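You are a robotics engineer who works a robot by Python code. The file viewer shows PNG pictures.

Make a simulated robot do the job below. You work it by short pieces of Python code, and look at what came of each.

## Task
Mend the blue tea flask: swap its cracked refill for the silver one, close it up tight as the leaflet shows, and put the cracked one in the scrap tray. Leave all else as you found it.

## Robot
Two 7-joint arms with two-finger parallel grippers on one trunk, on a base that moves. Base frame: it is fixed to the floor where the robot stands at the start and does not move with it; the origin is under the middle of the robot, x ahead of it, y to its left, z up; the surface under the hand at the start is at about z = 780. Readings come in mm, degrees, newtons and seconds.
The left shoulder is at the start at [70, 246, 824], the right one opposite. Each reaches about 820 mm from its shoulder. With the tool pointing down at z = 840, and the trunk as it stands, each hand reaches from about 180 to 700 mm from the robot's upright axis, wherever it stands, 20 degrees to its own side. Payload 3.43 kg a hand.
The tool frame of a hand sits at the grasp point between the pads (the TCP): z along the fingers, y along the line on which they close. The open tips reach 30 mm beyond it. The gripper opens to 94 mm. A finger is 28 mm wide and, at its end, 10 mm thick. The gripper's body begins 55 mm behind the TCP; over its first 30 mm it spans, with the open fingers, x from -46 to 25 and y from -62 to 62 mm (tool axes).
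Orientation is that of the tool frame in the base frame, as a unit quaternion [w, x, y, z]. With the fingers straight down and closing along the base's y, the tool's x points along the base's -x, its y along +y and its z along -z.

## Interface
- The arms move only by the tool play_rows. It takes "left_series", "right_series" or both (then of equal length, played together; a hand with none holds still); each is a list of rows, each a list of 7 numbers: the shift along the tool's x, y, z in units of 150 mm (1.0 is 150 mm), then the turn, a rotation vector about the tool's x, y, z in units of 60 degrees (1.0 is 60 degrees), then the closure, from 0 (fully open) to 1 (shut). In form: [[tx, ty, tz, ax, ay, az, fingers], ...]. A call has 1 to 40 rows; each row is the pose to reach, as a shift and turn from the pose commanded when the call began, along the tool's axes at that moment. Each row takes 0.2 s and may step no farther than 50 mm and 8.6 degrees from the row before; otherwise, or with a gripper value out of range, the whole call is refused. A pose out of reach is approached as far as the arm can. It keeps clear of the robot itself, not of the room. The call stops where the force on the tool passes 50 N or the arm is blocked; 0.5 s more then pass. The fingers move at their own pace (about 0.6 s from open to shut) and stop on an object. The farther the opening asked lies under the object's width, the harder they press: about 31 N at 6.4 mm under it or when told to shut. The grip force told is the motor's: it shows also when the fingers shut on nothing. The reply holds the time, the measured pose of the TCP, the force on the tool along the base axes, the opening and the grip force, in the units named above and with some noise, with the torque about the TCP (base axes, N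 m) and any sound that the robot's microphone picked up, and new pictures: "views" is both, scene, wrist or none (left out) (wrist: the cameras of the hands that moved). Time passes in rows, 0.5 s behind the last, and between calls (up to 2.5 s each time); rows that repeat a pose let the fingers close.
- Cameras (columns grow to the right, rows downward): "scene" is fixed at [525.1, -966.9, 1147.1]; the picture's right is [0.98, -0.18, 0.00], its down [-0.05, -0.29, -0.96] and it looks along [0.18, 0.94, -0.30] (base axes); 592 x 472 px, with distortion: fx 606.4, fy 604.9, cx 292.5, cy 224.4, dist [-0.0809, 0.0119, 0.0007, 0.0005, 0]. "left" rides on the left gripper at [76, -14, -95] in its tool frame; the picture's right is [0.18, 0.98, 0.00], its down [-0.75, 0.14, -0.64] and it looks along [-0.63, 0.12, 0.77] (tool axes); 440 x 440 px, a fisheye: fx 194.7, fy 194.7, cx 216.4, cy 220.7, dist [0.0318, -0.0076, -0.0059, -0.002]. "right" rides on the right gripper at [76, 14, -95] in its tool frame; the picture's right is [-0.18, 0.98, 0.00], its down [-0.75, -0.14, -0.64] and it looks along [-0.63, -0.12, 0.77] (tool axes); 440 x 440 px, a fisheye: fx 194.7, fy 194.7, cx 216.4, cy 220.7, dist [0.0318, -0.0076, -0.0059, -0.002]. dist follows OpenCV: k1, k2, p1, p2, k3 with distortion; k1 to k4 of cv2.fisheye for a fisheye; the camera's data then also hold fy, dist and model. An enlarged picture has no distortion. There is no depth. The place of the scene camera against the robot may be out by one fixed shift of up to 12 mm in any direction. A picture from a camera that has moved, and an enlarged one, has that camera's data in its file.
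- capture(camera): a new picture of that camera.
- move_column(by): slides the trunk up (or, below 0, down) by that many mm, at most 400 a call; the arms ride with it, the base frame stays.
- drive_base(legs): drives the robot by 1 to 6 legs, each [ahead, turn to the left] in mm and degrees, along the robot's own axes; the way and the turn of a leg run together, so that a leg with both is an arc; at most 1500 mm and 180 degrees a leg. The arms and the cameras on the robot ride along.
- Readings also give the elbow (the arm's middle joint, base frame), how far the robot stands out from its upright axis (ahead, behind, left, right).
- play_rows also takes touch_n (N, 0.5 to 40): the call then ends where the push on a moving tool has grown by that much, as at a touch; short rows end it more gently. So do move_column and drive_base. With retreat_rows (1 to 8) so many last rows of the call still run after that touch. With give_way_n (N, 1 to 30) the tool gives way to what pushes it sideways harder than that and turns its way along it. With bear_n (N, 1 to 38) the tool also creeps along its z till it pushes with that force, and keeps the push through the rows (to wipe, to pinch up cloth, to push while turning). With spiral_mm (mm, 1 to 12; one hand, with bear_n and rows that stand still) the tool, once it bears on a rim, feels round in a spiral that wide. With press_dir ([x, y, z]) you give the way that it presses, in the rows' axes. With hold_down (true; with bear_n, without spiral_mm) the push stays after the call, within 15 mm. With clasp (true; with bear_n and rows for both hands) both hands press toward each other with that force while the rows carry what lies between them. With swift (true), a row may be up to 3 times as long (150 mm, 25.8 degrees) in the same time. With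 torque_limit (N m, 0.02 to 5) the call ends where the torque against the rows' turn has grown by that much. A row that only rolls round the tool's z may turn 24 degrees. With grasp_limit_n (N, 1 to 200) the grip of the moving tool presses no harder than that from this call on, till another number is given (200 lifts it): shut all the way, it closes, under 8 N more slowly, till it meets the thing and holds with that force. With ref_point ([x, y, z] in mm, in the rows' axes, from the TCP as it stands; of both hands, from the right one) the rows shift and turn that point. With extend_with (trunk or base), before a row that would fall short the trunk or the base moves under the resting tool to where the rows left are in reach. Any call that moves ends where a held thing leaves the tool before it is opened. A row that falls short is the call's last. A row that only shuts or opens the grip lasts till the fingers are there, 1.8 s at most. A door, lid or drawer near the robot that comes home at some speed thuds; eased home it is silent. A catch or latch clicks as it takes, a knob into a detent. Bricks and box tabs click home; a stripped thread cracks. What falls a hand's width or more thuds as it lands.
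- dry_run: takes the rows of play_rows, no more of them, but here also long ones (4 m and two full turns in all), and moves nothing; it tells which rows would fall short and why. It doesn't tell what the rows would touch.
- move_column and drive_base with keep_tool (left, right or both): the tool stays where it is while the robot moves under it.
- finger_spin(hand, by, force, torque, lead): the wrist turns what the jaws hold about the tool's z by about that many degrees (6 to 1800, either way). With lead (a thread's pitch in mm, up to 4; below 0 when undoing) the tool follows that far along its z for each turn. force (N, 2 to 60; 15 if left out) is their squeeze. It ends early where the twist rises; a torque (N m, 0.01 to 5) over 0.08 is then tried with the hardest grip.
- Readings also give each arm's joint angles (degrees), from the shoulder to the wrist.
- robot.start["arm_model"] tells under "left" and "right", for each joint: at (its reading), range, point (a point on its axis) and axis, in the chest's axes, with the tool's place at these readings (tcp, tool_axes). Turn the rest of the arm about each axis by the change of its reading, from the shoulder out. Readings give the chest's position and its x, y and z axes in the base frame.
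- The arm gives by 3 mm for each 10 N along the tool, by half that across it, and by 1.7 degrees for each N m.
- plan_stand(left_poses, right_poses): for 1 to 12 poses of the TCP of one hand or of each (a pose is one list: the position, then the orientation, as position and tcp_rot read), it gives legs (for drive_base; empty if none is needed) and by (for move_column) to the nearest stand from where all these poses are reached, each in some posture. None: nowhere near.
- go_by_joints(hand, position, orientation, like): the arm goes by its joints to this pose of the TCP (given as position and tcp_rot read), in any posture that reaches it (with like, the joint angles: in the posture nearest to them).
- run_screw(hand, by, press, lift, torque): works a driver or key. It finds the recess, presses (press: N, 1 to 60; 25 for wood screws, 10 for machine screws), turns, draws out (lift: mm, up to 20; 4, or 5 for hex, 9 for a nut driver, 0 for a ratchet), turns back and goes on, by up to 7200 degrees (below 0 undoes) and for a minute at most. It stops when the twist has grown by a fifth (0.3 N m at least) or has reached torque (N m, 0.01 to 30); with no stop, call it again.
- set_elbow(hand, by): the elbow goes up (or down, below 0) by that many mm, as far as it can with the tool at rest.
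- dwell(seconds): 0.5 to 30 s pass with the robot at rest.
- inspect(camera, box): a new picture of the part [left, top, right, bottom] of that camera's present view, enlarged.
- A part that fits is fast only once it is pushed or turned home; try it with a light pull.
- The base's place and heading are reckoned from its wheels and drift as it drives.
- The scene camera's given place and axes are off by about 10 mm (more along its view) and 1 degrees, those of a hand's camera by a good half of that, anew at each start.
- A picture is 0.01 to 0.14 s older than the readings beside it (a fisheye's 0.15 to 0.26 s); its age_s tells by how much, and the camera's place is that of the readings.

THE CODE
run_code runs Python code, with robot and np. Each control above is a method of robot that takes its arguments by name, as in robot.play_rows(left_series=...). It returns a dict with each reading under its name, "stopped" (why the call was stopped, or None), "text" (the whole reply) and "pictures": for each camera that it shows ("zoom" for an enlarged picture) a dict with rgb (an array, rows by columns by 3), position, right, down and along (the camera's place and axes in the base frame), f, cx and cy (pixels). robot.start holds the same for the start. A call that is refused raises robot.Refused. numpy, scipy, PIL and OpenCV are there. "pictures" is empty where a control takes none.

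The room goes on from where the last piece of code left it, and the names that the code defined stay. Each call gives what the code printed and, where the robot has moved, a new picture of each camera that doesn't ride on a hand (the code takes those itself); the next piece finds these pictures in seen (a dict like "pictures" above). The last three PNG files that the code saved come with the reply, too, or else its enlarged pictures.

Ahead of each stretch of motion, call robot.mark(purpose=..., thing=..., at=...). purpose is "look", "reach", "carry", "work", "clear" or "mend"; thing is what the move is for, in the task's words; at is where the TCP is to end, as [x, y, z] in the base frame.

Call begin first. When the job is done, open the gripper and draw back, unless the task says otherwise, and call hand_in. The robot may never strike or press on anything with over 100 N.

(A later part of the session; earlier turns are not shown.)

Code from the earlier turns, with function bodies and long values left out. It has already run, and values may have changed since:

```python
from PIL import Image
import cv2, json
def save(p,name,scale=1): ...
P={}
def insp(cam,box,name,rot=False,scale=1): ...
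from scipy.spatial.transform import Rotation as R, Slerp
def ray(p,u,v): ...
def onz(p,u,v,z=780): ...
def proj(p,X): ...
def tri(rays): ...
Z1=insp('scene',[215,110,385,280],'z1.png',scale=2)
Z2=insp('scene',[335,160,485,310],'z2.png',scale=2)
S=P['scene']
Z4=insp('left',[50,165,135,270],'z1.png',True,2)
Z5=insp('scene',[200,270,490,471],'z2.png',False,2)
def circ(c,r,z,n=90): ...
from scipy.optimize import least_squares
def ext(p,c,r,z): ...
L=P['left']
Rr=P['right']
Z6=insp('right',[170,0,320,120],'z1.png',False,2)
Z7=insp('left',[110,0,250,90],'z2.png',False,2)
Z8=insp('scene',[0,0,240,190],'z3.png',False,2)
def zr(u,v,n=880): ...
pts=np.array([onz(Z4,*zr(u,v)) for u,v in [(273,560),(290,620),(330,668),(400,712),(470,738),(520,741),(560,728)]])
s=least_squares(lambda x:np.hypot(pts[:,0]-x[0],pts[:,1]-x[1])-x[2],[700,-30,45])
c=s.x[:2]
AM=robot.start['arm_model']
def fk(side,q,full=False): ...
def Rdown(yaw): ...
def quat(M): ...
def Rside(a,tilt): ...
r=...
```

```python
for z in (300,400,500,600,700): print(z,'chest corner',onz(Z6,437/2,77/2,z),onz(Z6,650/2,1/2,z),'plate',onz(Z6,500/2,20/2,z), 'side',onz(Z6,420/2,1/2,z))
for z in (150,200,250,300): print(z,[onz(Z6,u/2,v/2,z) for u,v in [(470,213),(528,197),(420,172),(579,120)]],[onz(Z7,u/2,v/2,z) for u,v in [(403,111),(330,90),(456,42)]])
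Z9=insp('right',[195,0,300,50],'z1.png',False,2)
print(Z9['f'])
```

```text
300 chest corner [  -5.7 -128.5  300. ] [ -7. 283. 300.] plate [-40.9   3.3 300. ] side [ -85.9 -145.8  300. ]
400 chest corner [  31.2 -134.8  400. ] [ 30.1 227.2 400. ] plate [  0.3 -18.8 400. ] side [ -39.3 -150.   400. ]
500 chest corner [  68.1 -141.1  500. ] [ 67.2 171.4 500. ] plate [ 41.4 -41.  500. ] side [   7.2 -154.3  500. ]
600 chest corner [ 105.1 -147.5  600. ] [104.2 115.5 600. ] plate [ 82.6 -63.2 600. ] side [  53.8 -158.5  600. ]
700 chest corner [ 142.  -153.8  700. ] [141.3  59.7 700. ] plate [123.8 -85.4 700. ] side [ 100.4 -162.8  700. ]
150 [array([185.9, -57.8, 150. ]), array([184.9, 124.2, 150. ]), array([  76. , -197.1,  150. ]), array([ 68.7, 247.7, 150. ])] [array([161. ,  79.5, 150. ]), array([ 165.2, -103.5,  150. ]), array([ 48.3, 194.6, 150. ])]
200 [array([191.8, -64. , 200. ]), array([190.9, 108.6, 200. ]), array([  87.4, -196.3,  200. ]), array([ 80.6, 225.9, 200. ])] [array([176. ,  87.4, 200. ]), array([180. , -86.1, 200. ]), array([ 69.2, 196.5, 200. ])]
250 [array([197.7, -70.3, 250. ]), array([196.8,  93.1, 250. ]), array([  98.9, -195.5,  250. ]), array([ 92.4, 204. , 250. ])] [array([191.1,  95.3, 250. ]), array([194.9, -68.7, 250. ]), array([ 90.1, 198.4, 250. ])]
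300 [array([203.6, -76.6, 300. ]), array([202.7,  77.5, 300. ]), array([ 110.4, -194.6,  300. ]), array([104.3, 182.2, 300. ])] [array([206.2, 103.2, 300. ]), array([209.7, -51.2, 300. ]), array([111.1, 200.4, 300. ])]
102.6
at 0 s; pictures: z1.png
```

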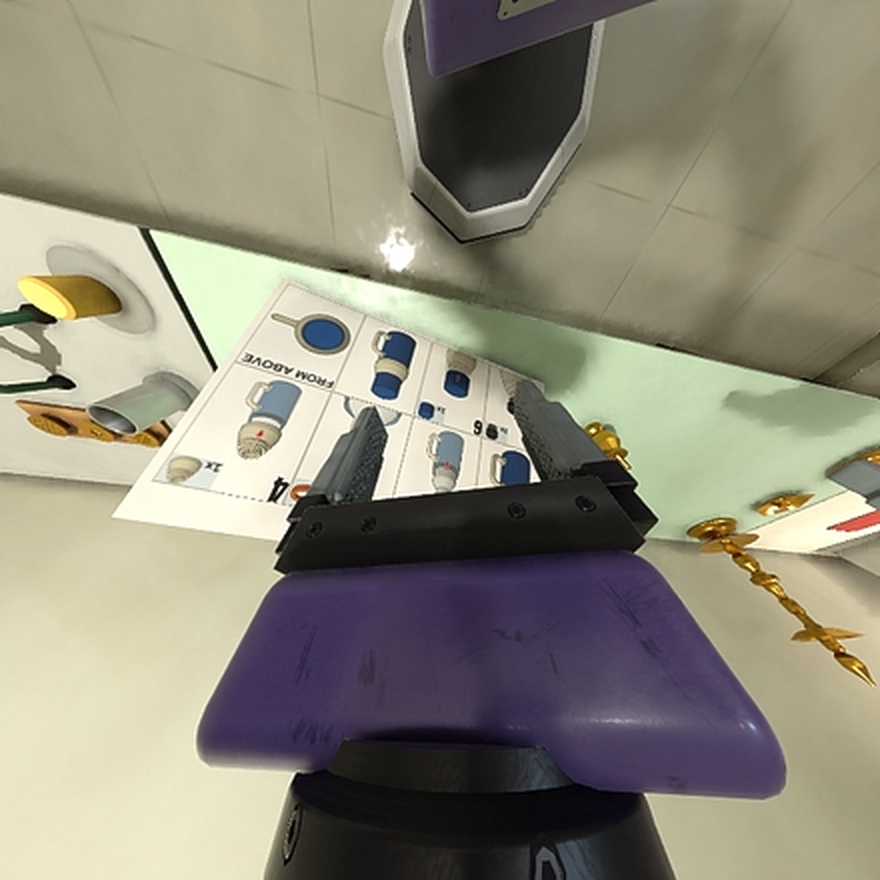

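```python
robot.mark(purpose="reach",thing="blue tea flask",at=[377,-196,1336])
last=robot.move_column(by=300)
print(last['text'])
def cap(c,name=None,rot=False,scale=2):
    p=robot.capture(camera=c)['pictures'][c]
    if name:
        im=Image.fromarray(p['rgb'])
        if rot: im=im.rotate(180)
        im.resize((im.width*scale,im.height*scale),Image.LANCZOS).save(name)
    return p
L1=cap('left','left.png');R1=cap('right','right.png')
print(proj(R1,[[403,-450,1041],[623,-118,1041],[274,-388,780],[490,-29,780]]))
print(proj(L1,[[700,-30,1020],[700,-30,780],[740,70,850]]))
```

```text
t: 4.2
left_position: [527.8, 245.0, 1317.8]
left_tcp_rot: [0.001, 0.0, 1.0, 0.0]
left_contact_force: [-0.7, -0.1, -0.7]
left_ft_torque: [0.02, 0.02, 0.01]
left_opening: 94.0
left_grasp_force: 0.0
left_joint angles: [154.4, 5.3, 11.7, 46.8, 43.2, -139.4, 58.6]
left_elbow: [221.3, 266.6, 1373.8]
right_position: [377.6, -195.7, 1332.9]
right_tcp_rot: [0.0, -0.001, 1.0, 0.0]
right_contact_force: [-0.5, -0.6, -0.7]
right_ft_torque: [-0.02, 0.0, 0.01]
right_opening: 94.0
right_grasp_force: 0.1
right_joint angles: [169.5, 31.4, 50.5, 83.6, 28.2, -145.8, 98.2]
right_elbow: [135.6, -378.4, 1373.0]
trunk travel left (down, up): [-704.0, 136.0]
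robot x, y, heading: [1.8, 3.6, -0.4]
stands out: [587.0, 272.0, 324.0, 458.0]
chest position: [-0.3, -1.0, 1124.6]
chest axes: [[1.0, 0.0, -0.0003], [0.0, 1.0, 0.0], [0.0003, 0.0, 1.0]]
[[109.7 162.2]
 [263.1 214.8]
 [150.2  91.1]
 [270.9 133.1]]
[[ 96.  180.7]
 [129.6 147.9]
 [150.6 169.4]]
at 4 s; pictures: scene, left.png, right.png
```

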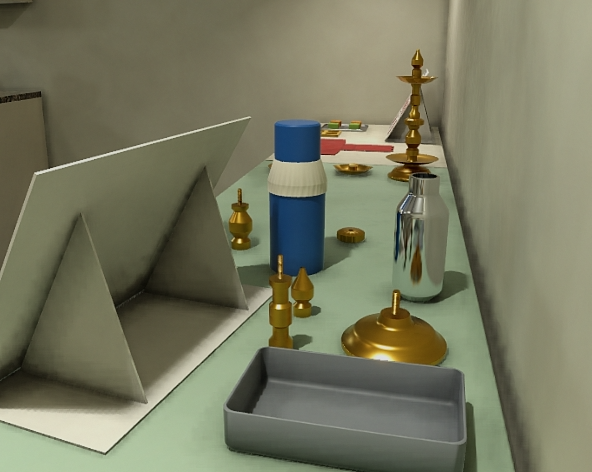

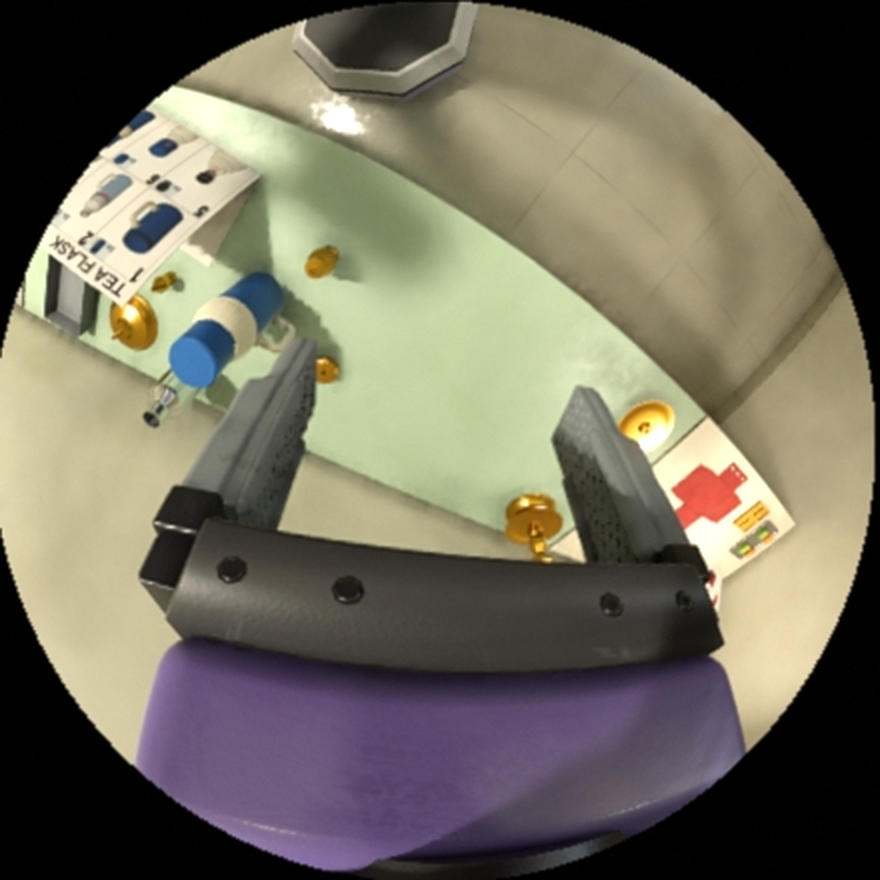

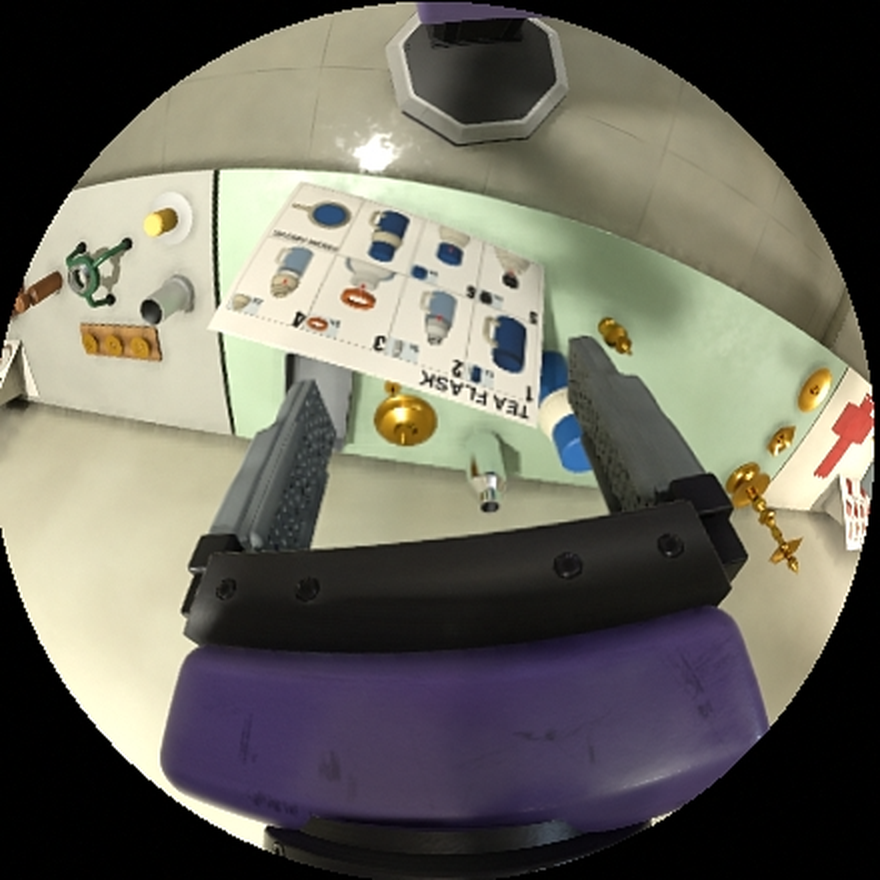

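```python
Za=insp('right',[180,115,280,215],'z1.png',True,2)
Zb=insp('right',[125,110,210,190],'z2.png',True,2)
Zc=insp('left',[90,120,175,205],'z3.png',True,2)
for u,v in [(432,44),(521,38),(500,45)]: print(onz(R1,u/2,v/2,250))
```

```text
[ -67.1 -114.9  250. ]
[-63.1 125.4 250. ]
[-41.8  63.5 250. ]
at 4 s; pictures: z1.png, z2.png, z3.png
```

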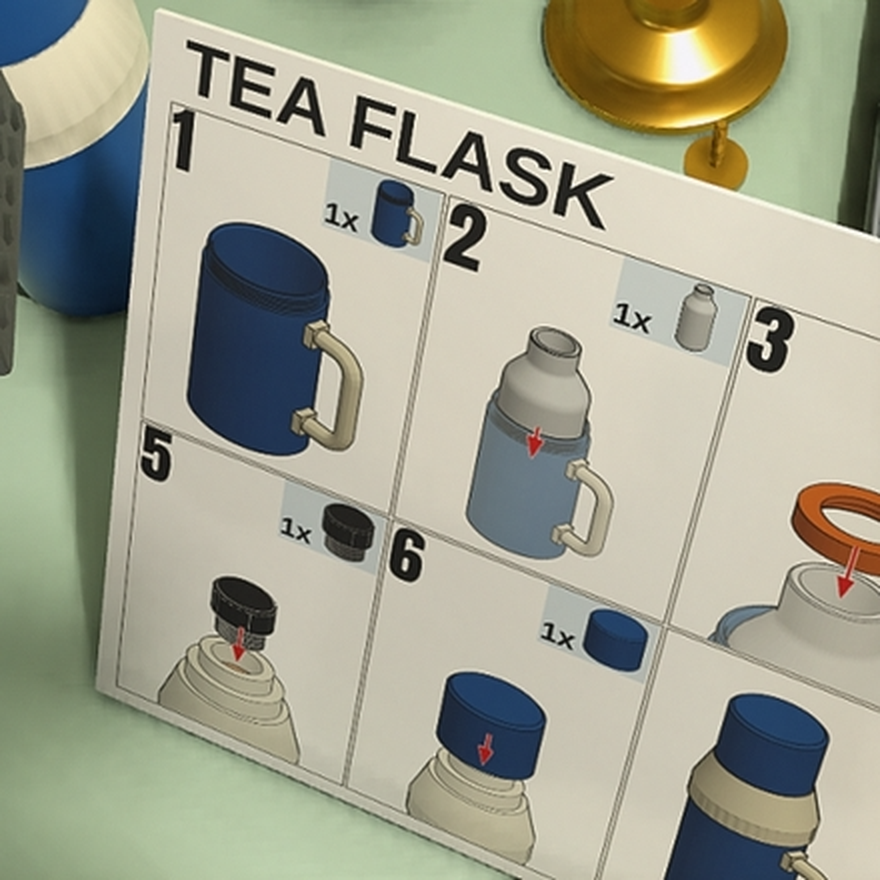

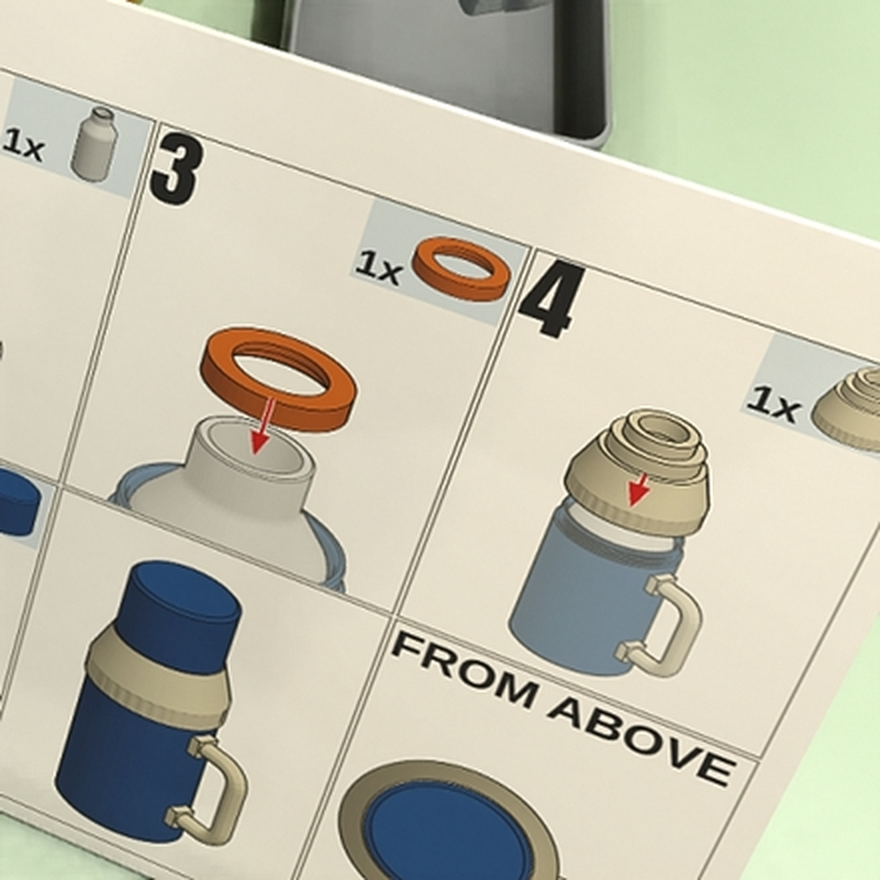

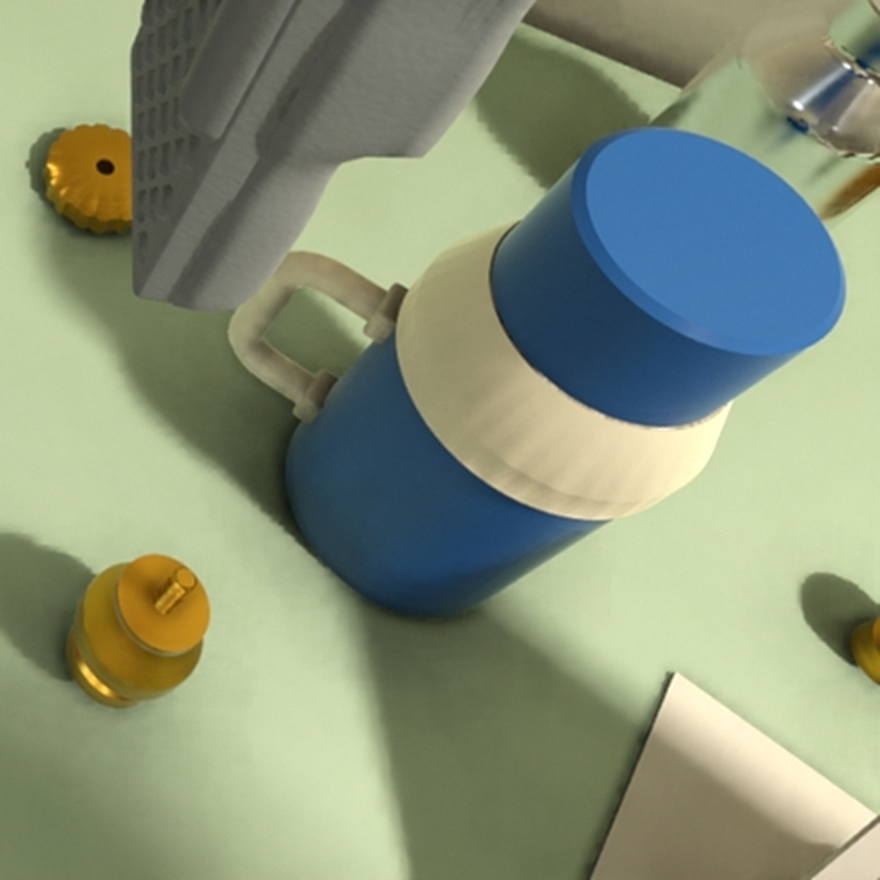

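```python
print('upper block',tri([ray(Z4,*zr(478,305)),ray(Zc,*zr(378,342))]))
print('lower block',tri([ray(Z4,*zr(310,493)),ray(Zc,*zr(305,421))]))
print('brass tip',tri([ray(Z4,*zr(262,582)),ray(Zc,*zr(183,580))]))
pts=np.array([onz(Zc,*zr(u,v)) for u,v in [(286,480),(296,520),(325,560),(370,597),(410,614),(445,616)]])
s=least_squares(lambda x:np.hypot(pts[:,0]-x[0],pts[:,1]-x[1])-x[2],[700,-30,45]);print(s.x,s.fun)
print('cup top',onz(Zc,*zr(714,233),1018))
c=np.array([700,-30.])
for u,v in [(375,305),(305,265),(275,300),(248,335),(300,385),(287,258),(232,318)]:
    o,d=ray(Zc,*zr(u,v));out=[]
    for a in (55,62,70):
        n=np.array([-np.sin(np.radians(a)),np.cos(np.radians(a)),0])
        t=(np.r_[c,0]-o)@n/(d@n);X=o+t*d
        out.append((a,np.hypot(*(X[:2]-c)).round(1),X[2].round(1)))
    print((u,v),out)
print('nut',onz(Zc,*zr(105,167),800),'silver top',onz(L1,152/2,419/2,960),onz(R1,489/2,506/2,960))
for u,v in [(250,408),(1075,505),(1083,818),(92,668)]: print('tray rim',onz(Z5,u/2,v/2,830))
print('tray bottom',onz(Z5,105/2,835/2,780))
d=robot.dry_run(right_series=[[-1,0.5,0.5,0,0,0,0]]);print(d['text'],d.keys())
```

```text
upper block (array([715.9,  17. , 891.5]), [0.002071157888594646, 0.002071157888654621])
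lower block (array([715.2,  17.6, 810.3]), [0.3594070226931999, 0.359407022693167])
brass tip (array([615.1,  93.1, 894.4]), [0.25357296620367675, 0.25357296620358954])
[703.1 -30.2  47.9] [-0.2  0.6 -0.4 -0.2  0.3 -0.1]
cup top [ 705.9  -34.6 1018. ]
(375, 305) [(55, np.float64(55.7), np.float64(890.0)), (62, np.float64(56.5), np.float64(900.1)), (70, np.float64(58.4), np.float64(912.3))]
(305, 265) [(55, np.float64(83.5), np.float64(883.5)), (62, np.float64(83.8), np.float64(898.7)), (70, np.float64(85.7), np.float64(916.7))]
(275, 300) [(55, np.float64(84.8), np.float64(848.9)), (62, np.float64(85.1), np.float64(865.5)), (70, np.float64(87.0), np.float64(884.8))]
(248, 335) [(55, np.float64(85.3), np.float64(812.5)), (62, np.float64(85.5), np.float64(830.2)), (70, np.float64(87.4), np.float64(850.9))]
(300, 385) [(55, np.float64(57.5), np.float64(806.1)), (62, np.float64(58.3), np.float64(818.3)), (70, np.float64(60.2), np.float64(832.9))]
(287, 258) [(55, np.float64(90.2), np.float64(879.8)), (62, np.float64(90.4), np.float64(896.4)), (70, np.float64(92.2), np.float64(915.7))]
(232, 318) [(55, np.float64(94.3), np.float64(815.6)), (62, np.float64(94.3), np.float64(835.0)), (70, np.float64(96.1), np.float64(857.6))]
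nut [829.9  98.7 800. ] silver top [ 861.4 -179.4  960. ] [ 860.5 -178.2  960. ]
tray rim [ 598.9 -389.6  830. ]
tray rim [ 793.2 -476.   830. ]
tray rim [ 740.6 -587.6  830. ]
tray rim [ 548.7 -499.8  830. ]
tray bottom [ 550.6 -492.   780. ]
every row is in reach dict_keys(['stopped', 'text', 'every row is in reach', 'pictures'])
at 4 s; pictures: scene
```

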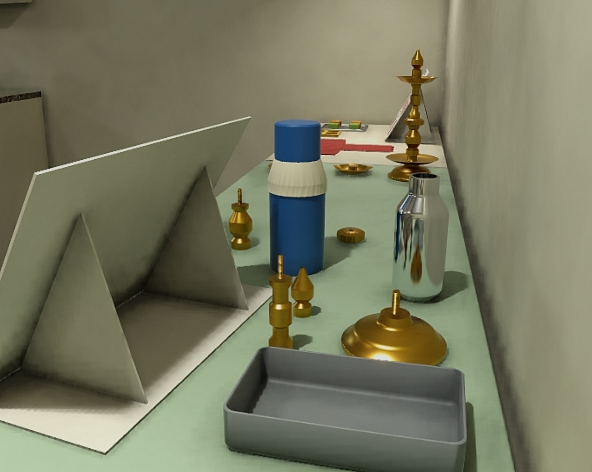

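```python
robot.mark(purpose="reach",thing="blue tea flask",at=[663,-150,1333])
last=robot.drive_base(legs=[[270,5]])
print(last['text'])
L2=cap('left','left.png');R2=cap('right','right.png')
```

```text
t: 6.2
left_position: [774.6, 296.5, 1319.7]
left_tcp_rot: [0.003, -0.041, 0.999, -0.001]
left_contact_force: [-0.1, -0.6, -0.1]
left_ft_torque: [0.03, -0.04, -0.02]
left_opening: 94.0
left_grasp_force: 0.1
left_joint angles: [154.4, 5.3, 11.7, 46.4, 43.5, -139.8, 58.9]
left_elbow: [469.1, 295.2, 1374.3]
right_position: [658.5, -154.3, 1334.9]
right_tcp_rot: [0.002, -0.041, 0.999, 0.001]
right_contact_force: [-0.5, 0.2, 0.5]
right_ft_torque: [-0.01, -0.03, 0.02]
right_opening: 94.0
right_grasp_force: 0.1
right_joint angles: [169.5, 31.3, 50.5, 83.4, 28.4, -145.9, 98.3]
right_elbow: [439.8, -355.0, 1376.6]
trunk travel left (down, up): [-705.0, 135.0]
robot x, y, heading: [270.3, 11.6, 4.8]
stands out: [584.0, 272.0, 324.0, 458.0]
chest position: [268.8, 9.7, 1125.2]
chest axes: [[0.9968, 0.0802, 0.0019], [-0.0802, 0.9968, 0.0001], [-0.0019, -0.0003, 1.0]]
at 6 s; pictures: scene, left.png, right.png
```

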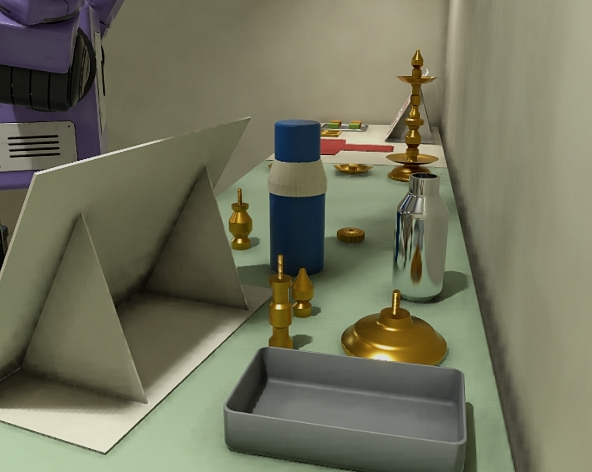

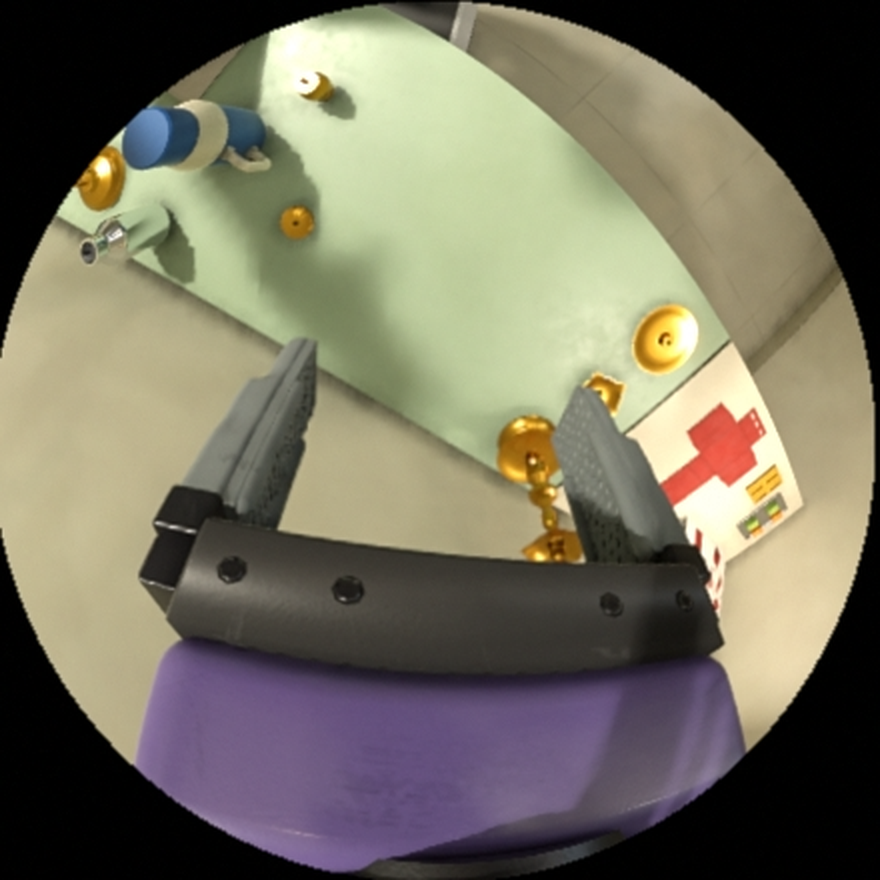

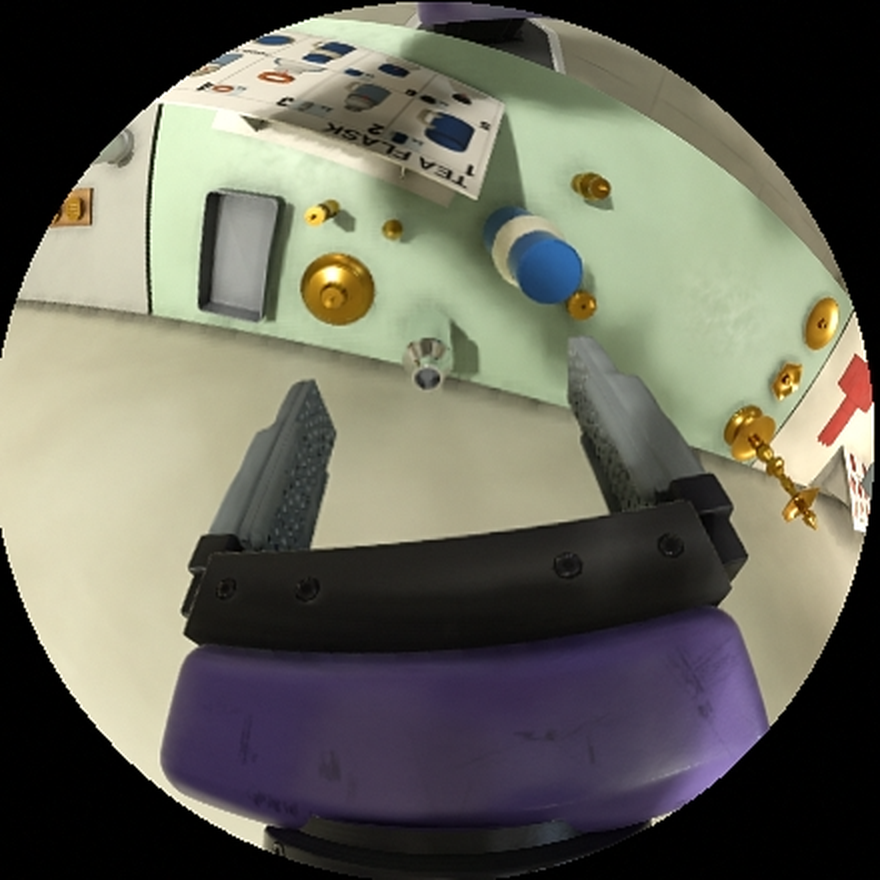

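```python
from PIL import ImageDraw
LM=dict(nut=[830,98,800],brass=[615,92,890],silver=[858,-179,960],cup=[702,-31,1018],leafTL=[622,-116,1041],board=[650,-122,781],cone=[675,-207,845],lamp=[770,-322,848])
def pose(side,r=None):
    r=r or last; w,x,y,z=r[side+'_tcp_rot']
    return np.array(r[side+'_position'],float),R.from_quat([x,y,z,w]).as_matrix()
def zoomat(cam,base,X,half=20):
    u,v=proj(base,X)[0]; H,W=base['rgb'].shape[:2]
    if not(0<u<W and 0<v<H): return None
    try: return robot.inspect(camera=cam,box=[int(max(0,u-half)),int(max(0,v-half)),int(min(W,u+half)),int(min(H,v+half))])['pictures']['zoom']
    except robot.Refused as e:
        print(e);return None
TILES={}
def montage(cam,tag,names,fn,mm=50,T=300,cols=4):
    base=cap(cam); ims=[]
    for n in names:
        X=np.array(LM[n],float); z=zoomat(cam,base,X)
        if z is None: continue
        # virtual pinhole looking straight at X
        o=np.array(z['position']);a=X-o;D=np.linalg.norm(a);a/=D
        rt=np.cross(z['down'],a);rt/=np.linalg.norm(rt);dn=np.cross(a,rt)
        f=T/2/(mm/D); uu,vv=np.meshgrid(np.arange(T),np.arange(T))
        pts=o+D*(a+((uu.ravel()-T/2)/f)[:,None]*rt+((vv.ravel()-T/2)/f)[:,None]*dn)
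        q=proj(z,pts).astype(np.float32).reshape(T,T,2)
        im=cv2.remap(z['rgb'],q[...,0],q[...,1],cv2.INTER_CUBIC)
        k=len(ims); ox,oy=(k%cols)*T,(k//cols)*T
        TILES[tag,n]=dict(cam=cam,position=o,right=rt,down=dn,along=a,f=f,cx=T/2+ox,cy=T/2+oy,ax=np.stack([z['right'],z['down'],z['along']],1),rgb=im.copy(),off=(ox,oy))
        cv2.putText(im,n+' f%d'%z['f'],(4,14),0,0.5,(255,0,0),1)
        cv2.drawMarker(im,(T//2,T//2),(255,0,0),cv2.MARKER_CROSS,7,1)
        ims.append(im)
    rows=(len(ims)+cols-1)//cols; M=np.zeros((rows*T,min(cols,len(ims))*T,3),np.uint8)
    for k,im in enumerate(ims): M[(k//cols)*T:(k//cols+1)*T,(k%cols)*T:(k%cols+1)*T]=im
    Image.fromarray(M).save(fn)
montage('scene','S',list(LM),'m1.png');montage('left','L2',list(LM),'m2.png');montage('right','R2',list(LM),'m3.png')
```

```text
at 6 s; pictures: m1.png, m2.png, m3.png
```

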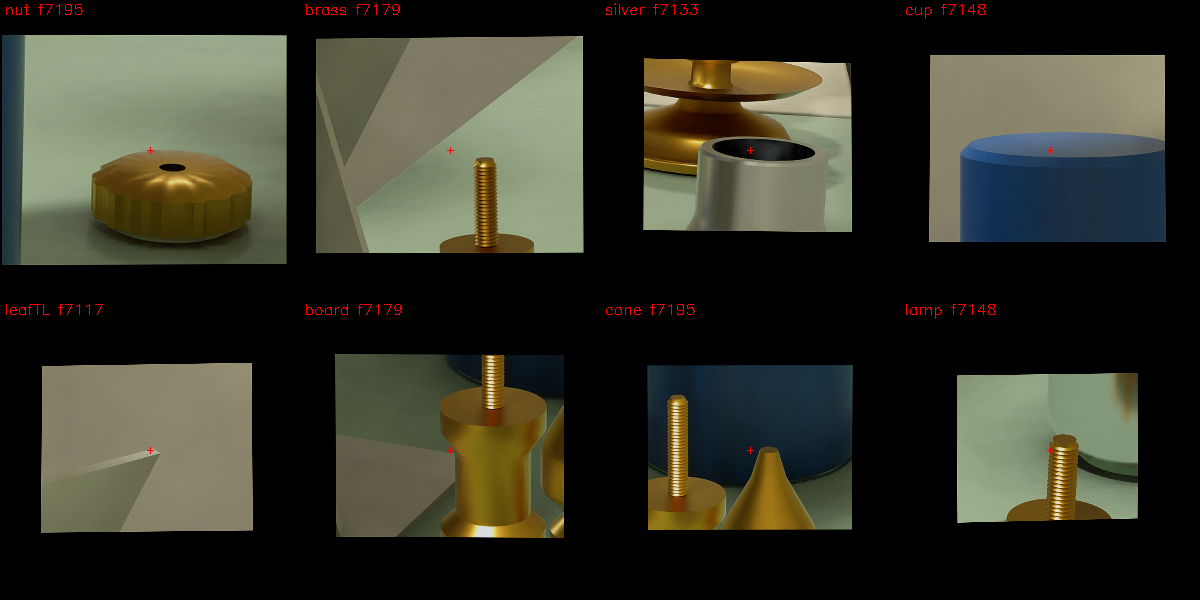

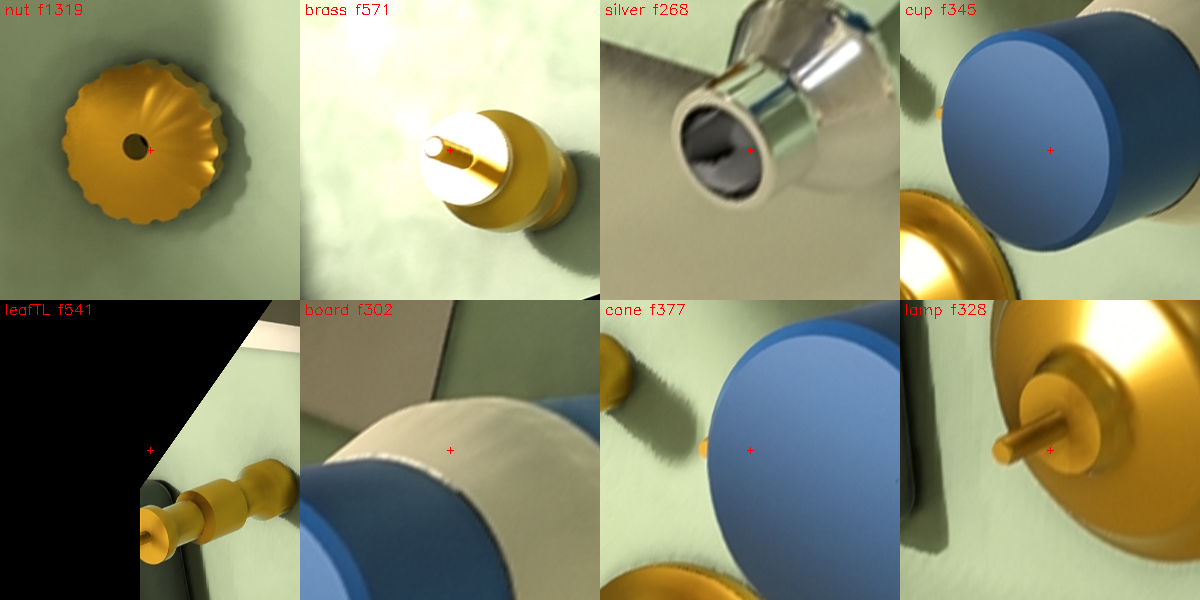

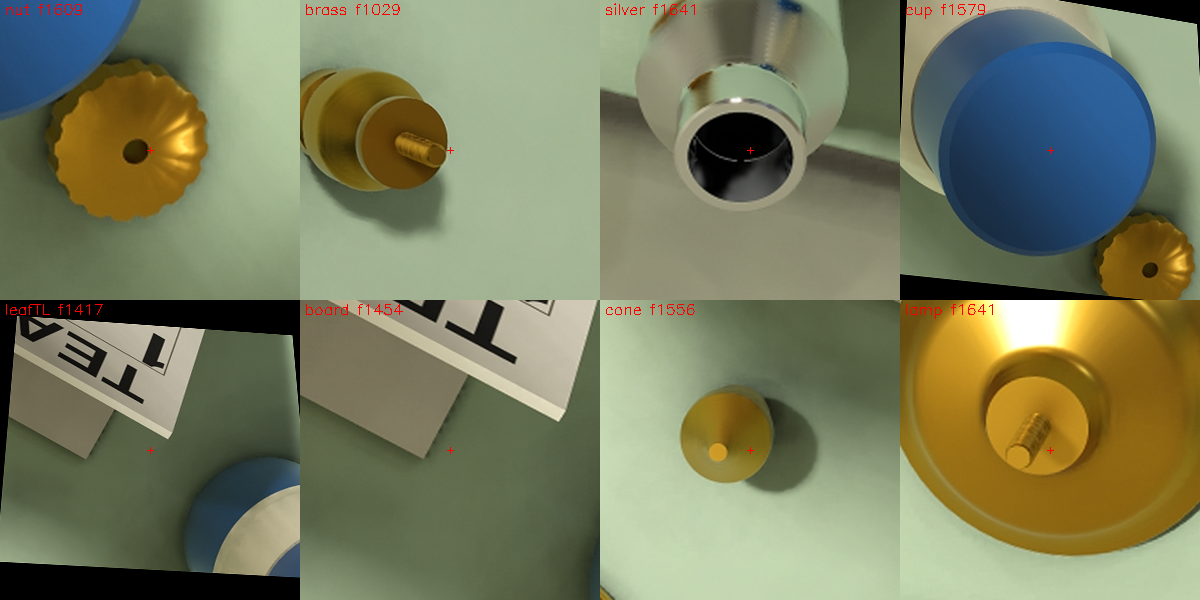

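```python
OBS={('S','nut'):(172,167),('S','brass'):(484,159),('S','silver'):(764,149),('S','cup'):(1068,144),('S','leafTL'):(159,453),('S','cone'):(768.5,449.5),('S','lamp'):(1064,439),
('L2','nut'):(135.5,146),('L2','brass'):(433,146),('L2','silver'):(720,151),('L2','cup'):(1026,145),('L2','lamp'):(1003,452),
('R2','nut'):(135.5,151),('R2','brass'):(436,155),('R2','silver'):(740,156.5),('R2','cup'):(1050,152),('R2','leafTL'):(168,439),('R2','cone'):(718,452),('R2','lamp'):(1018,457)}
FZ={}
FZ['left']=insp('left',[120,140,320,300],'z1.png',False,2)
FZ['right']=insp('right',[120,140,320,300],'z2.png',False,2)
for sd in FZ:
    p,M=pose(sd)
    print(sd,FZ[sd]['f'],M.T@(FZ[sd]['position']-p))
    print((proj(FZ[sd],[p+M@np.array([x,y,30]) for y in (-47,47) for x in (14,-14)])+0.5)*2)
FP={sd:pose(sd) for sd in FZ}
```

```text
left 369.7 [ 75.8 -12.5 -95. ]
[[164.6 228.5]
 [169.4 359.4]
 [665.9 314. ]
 [615.1 426.4]]
right 369.7 [ 75.4  13.6 -95.2]
[[171.6 311.8]
 [223.1 424.3]
 [672.6 226.2]
 [668.5 357.4]]
at 6 s; pictures: z1.png, z2.png
```

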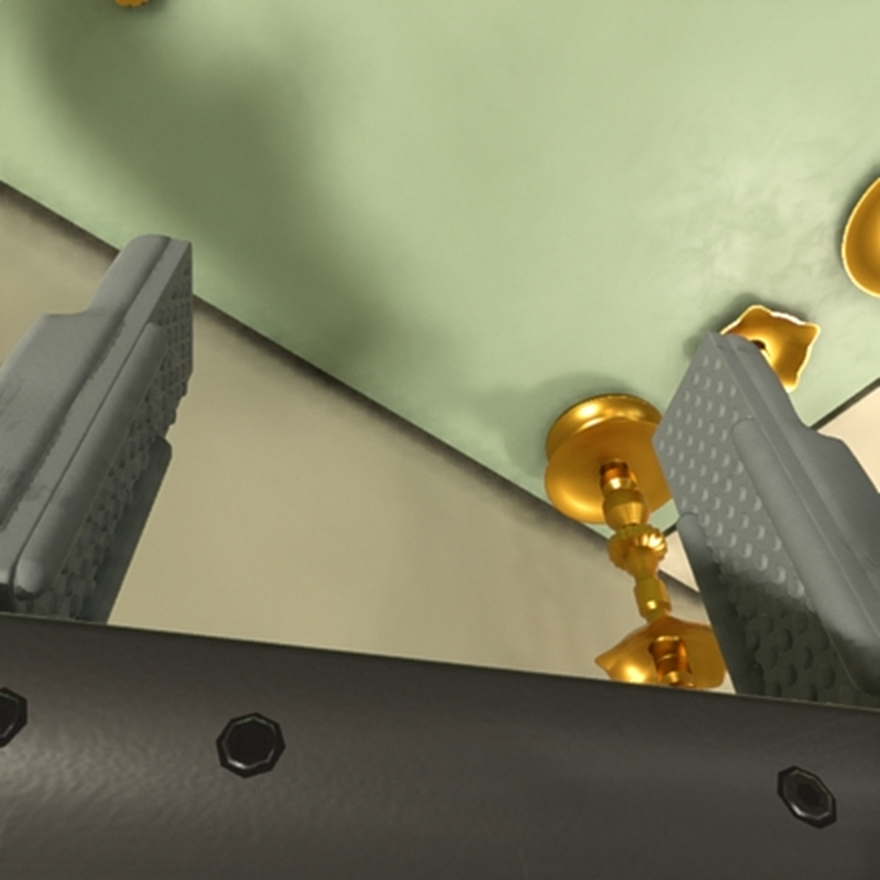

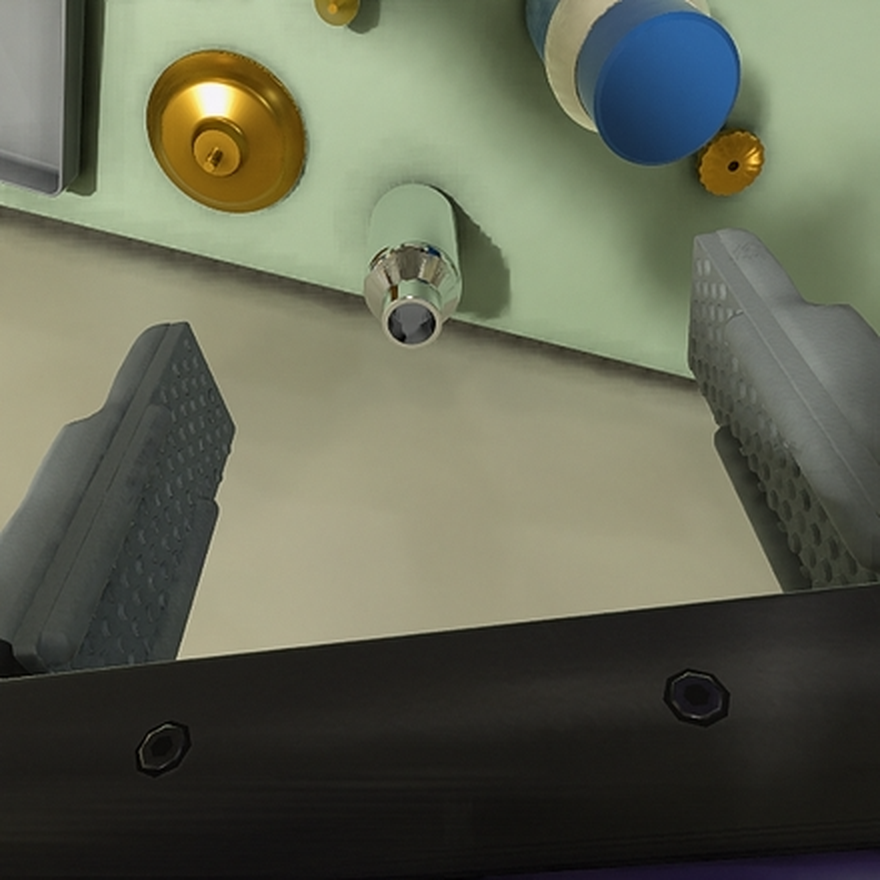

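```python
FT={'left':[(192,242),(193,368),(707,333),(653,441)],'right':[(187,321),(235,430),(694,235),(688,360)]}
CAMS=['scene','left','right']
CAL={c:np.zeros(6) for c in CAMS}
NOM={'left':np.array([76,-14,-95.]),'right':np.array([76,14,-95.])}
def axes(p): return p['ax'] if 'ax' in p else np.stack([p['right'],p['down'],p['along']],1)
def fix(p,cam=None,cal=None):
    cam=cam or p['cam']; c=(cal or CAL)[cam]; A=axes(p); q=dict(p)
    Rm=R.from_rotvec(A@np.radians(c[3:])).as_matrix()
    q['position']=np.array(p['position'])+A@c[:3]
    for k in ('right','down','along'): q[k]=Rm@np.array(p[k])
    return q
# mean camera mount from several readings
MOUNT={}
for sd in ('left','right'):
    ps=[];As=[]
    for i in range(6):
        r=robot.capture(camera=sd);pc=r['pictures'][sd]
        if sd+'_position' not in r: print(r.keys());break
        p,M=pose(sd,r);ps.append(M.T@(pc['position']-p));As.append(M.T@axes(pc))
        if sd=='right':print(p,pc['position'],r['t'])
    if ps: MOUNT[sd]=(np.mean(ps,0),np.mean(As,0));print(np.round(MOUNT[sd][0],2).tolist(),np.round(MOUNT[sd][1],4).tolist())
```

```text
dict_keys(['stopped', 'text', 'taken', 'pictures'])
dict_keys(['stopped', 'text', 'taken', 'pictures'])
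at 6 s; pictures: none, as the robot has not moved
```

```python
for i in range(4):
    pc=cap('right');print(pc['position'],np.round(pc['along'],4).tolist())
def ortho(A):
    U,s,V=np.linalg.svd(A);return U@V
for sd in ('left','right'):
    A=np.mean([pose(sd,r)[1].T@axes(p) for r,p in [(robot.start,P[sd]),(last,FZ[sd])]],0);print(np.round(A,4).T.tolist())
a=np.array([-0.632,0.1165,0.766]);
AN={'left':ortho(np.array([[0.1812,0.9834,0],[-0.7533,0.1388,-0.6428],[-0.6321,0.1165,0.766]]).T),
    'right':ortho(np.array([[-0.1812,0.9834,0],[-0.7533,-0.1388,-0.6428],[-0.6321,-0.1165,0.766]]).T)}
def toolcam(sd,z):
    q=dict(z);q.pop('ax',None);q['position']=NOM[sd];q['right'],q['down'],q['along']=AN[sd].T;return q
KNOWN=[]  # (pic,cam,(u,v),X)
def bundle(verbose=True):
    names=sorted({n for t,n in OBS})
    def unpack(x): return {c:x[6*i:6*i+6] for i,c in enumerate(CAMS)},x[18:21],{n:x[21+3*i:24+3*i] for i,n in enumerate(names)}
    def perp(p,uv,X):
        o,d=ray(p,*uv);e=(X-o)-d*((X-o)@d);return e,np.linalg.norm(X-o)
    def res(x,show=False):
        cal,fg,lm=unpack(x);r=[]
        for (t,n),uv in OBS.items():
            e,D=perp(fix(TILES[t,n],cal=cal),uv,lm[n]); sg=0.4 if TILES[t,n]['cam']=='scene' else np.hypot(0.7,D*0.002)
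            r+=list(e/sg)
            if show and np.linalg.norm(e)>1.2: print(t,n,e)
        for sd in FT:
            q=fix(toolcam(sd,FZ[sd]),sd,cal)
            for uv,X in zip(FT[sd],[np.array([x_*fg[0],y*fg[1],fg[2]]) for y in (-1,1) for x_ in (1,-1)]):
                e,D=perp(q,(uv[0]/2-0.5,uv[1]/2-0.5),X);r+=list(e/0.3)
                if show and np.linalg.norm(e)>0.5: print(sd,X,e)
        for p,cam,uv,X in KNOWN:
            e,D=perp(fix(p,cam,cal),uv,X);r+=list(e/0.8)
            if show: print('known',X,e)
        for c in CAMS:
            r+=list(cal[c]/(np.array([12,12,16,1,1,1.]) if c=='scene' else np.array([4,4,6,.5,.5,.5])))
        r+=list((fg-[13.5,47,30])/[1,0.5,0.7])
        return np.array(r)
    x0=np.concatenate([CAL[c] for c in CAMS]+[[13.5,47,30]]+[LM[n] for n in names]).astype(float)
    s=least_squares(res,x0);cal,fg,lm=unpack(s.x)
    sd_=np.sqrt(np.diag(np.linalg.inv(s.jac.T@s.jac)));sc,_,sl=unpack(sd_)
    CAL.update(cal);LM.update(lm)
    if verbose:
        res(s.x,True);print('cost',s.cost,fg)
        for c in CAMS: print(c,np.round(cal[c],2).tolist(),np.round(sc[c],2).tolist())
        for n in names: print(n,lm[n],sl[n])
bundle()
HZ=insp('left',[95,55,150,105],'z1.png',False,2)
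```

```text
[ 581.9 -147.1 1429.8] [0.64, -0.066, -0.7655]
[ 581.9 -147.1 1429.8] [0.64, -0.066, -0.7655]
[ 581.9 -147.1 1429.8] [0.64, -0.066, -0.7655]
[ 581.9 -147.1 1429.8] [0.64, -0.066, -0.7655]
[[0.1839, 0.983, -0.0007], [-0.7549, 0.1408, -0.6405], [-0.6294, 0.1183, 0.768]]
[[-0.1839, 0.983, 0.0014], [-0.7549, -0.1401, -0.6408], [-0.6297, -0.1189, 0.7677]]
L2 brass [ 1.3 -0.1 -0.2]
L2 lamp [-1.   0.5 -0.7]
cost 6.065427601868993 [13.3 47.1 29.9]
scene [-3.4, 0.3, -12.06, 0.19, -0.16, -0.2] [4.2, 8.14, 7.78, 0.44, 0.26, 0.37]
left [-4.47, -3.01, 4.8, 0.15, 0.04, -0.33] [0.76, 0.94, 1.52, 0.33, 0.27, 0.14]
right [-4.19, -1.28, 1.47, -0.07, 0.04, 0.15] [0.86, 0.89, 1.55, 0.3, 0.3, 0.16]
brass [617.6  82.4 892.8] [2.4 1.9 4. ]
cone [ 673.2 -219.8  851.9] [2.6 2.7 4.4]
cup [ 700.4  -36.6 1025.7] [1.9 1.7 3.2]
lamp [ 767.  -333.2  858.4] [2.8 3.3 4.7]
leafTL [ 618.1 -113.8 1044.3] [1.8 1.5 3.2]
nut [829.5  89.  800.9] [3.2 2.4 5. ]
silver [ 856.1 -185.9  966.3] [2.8 2.4 3.9]
at 6 s; pictures: z1.png
```

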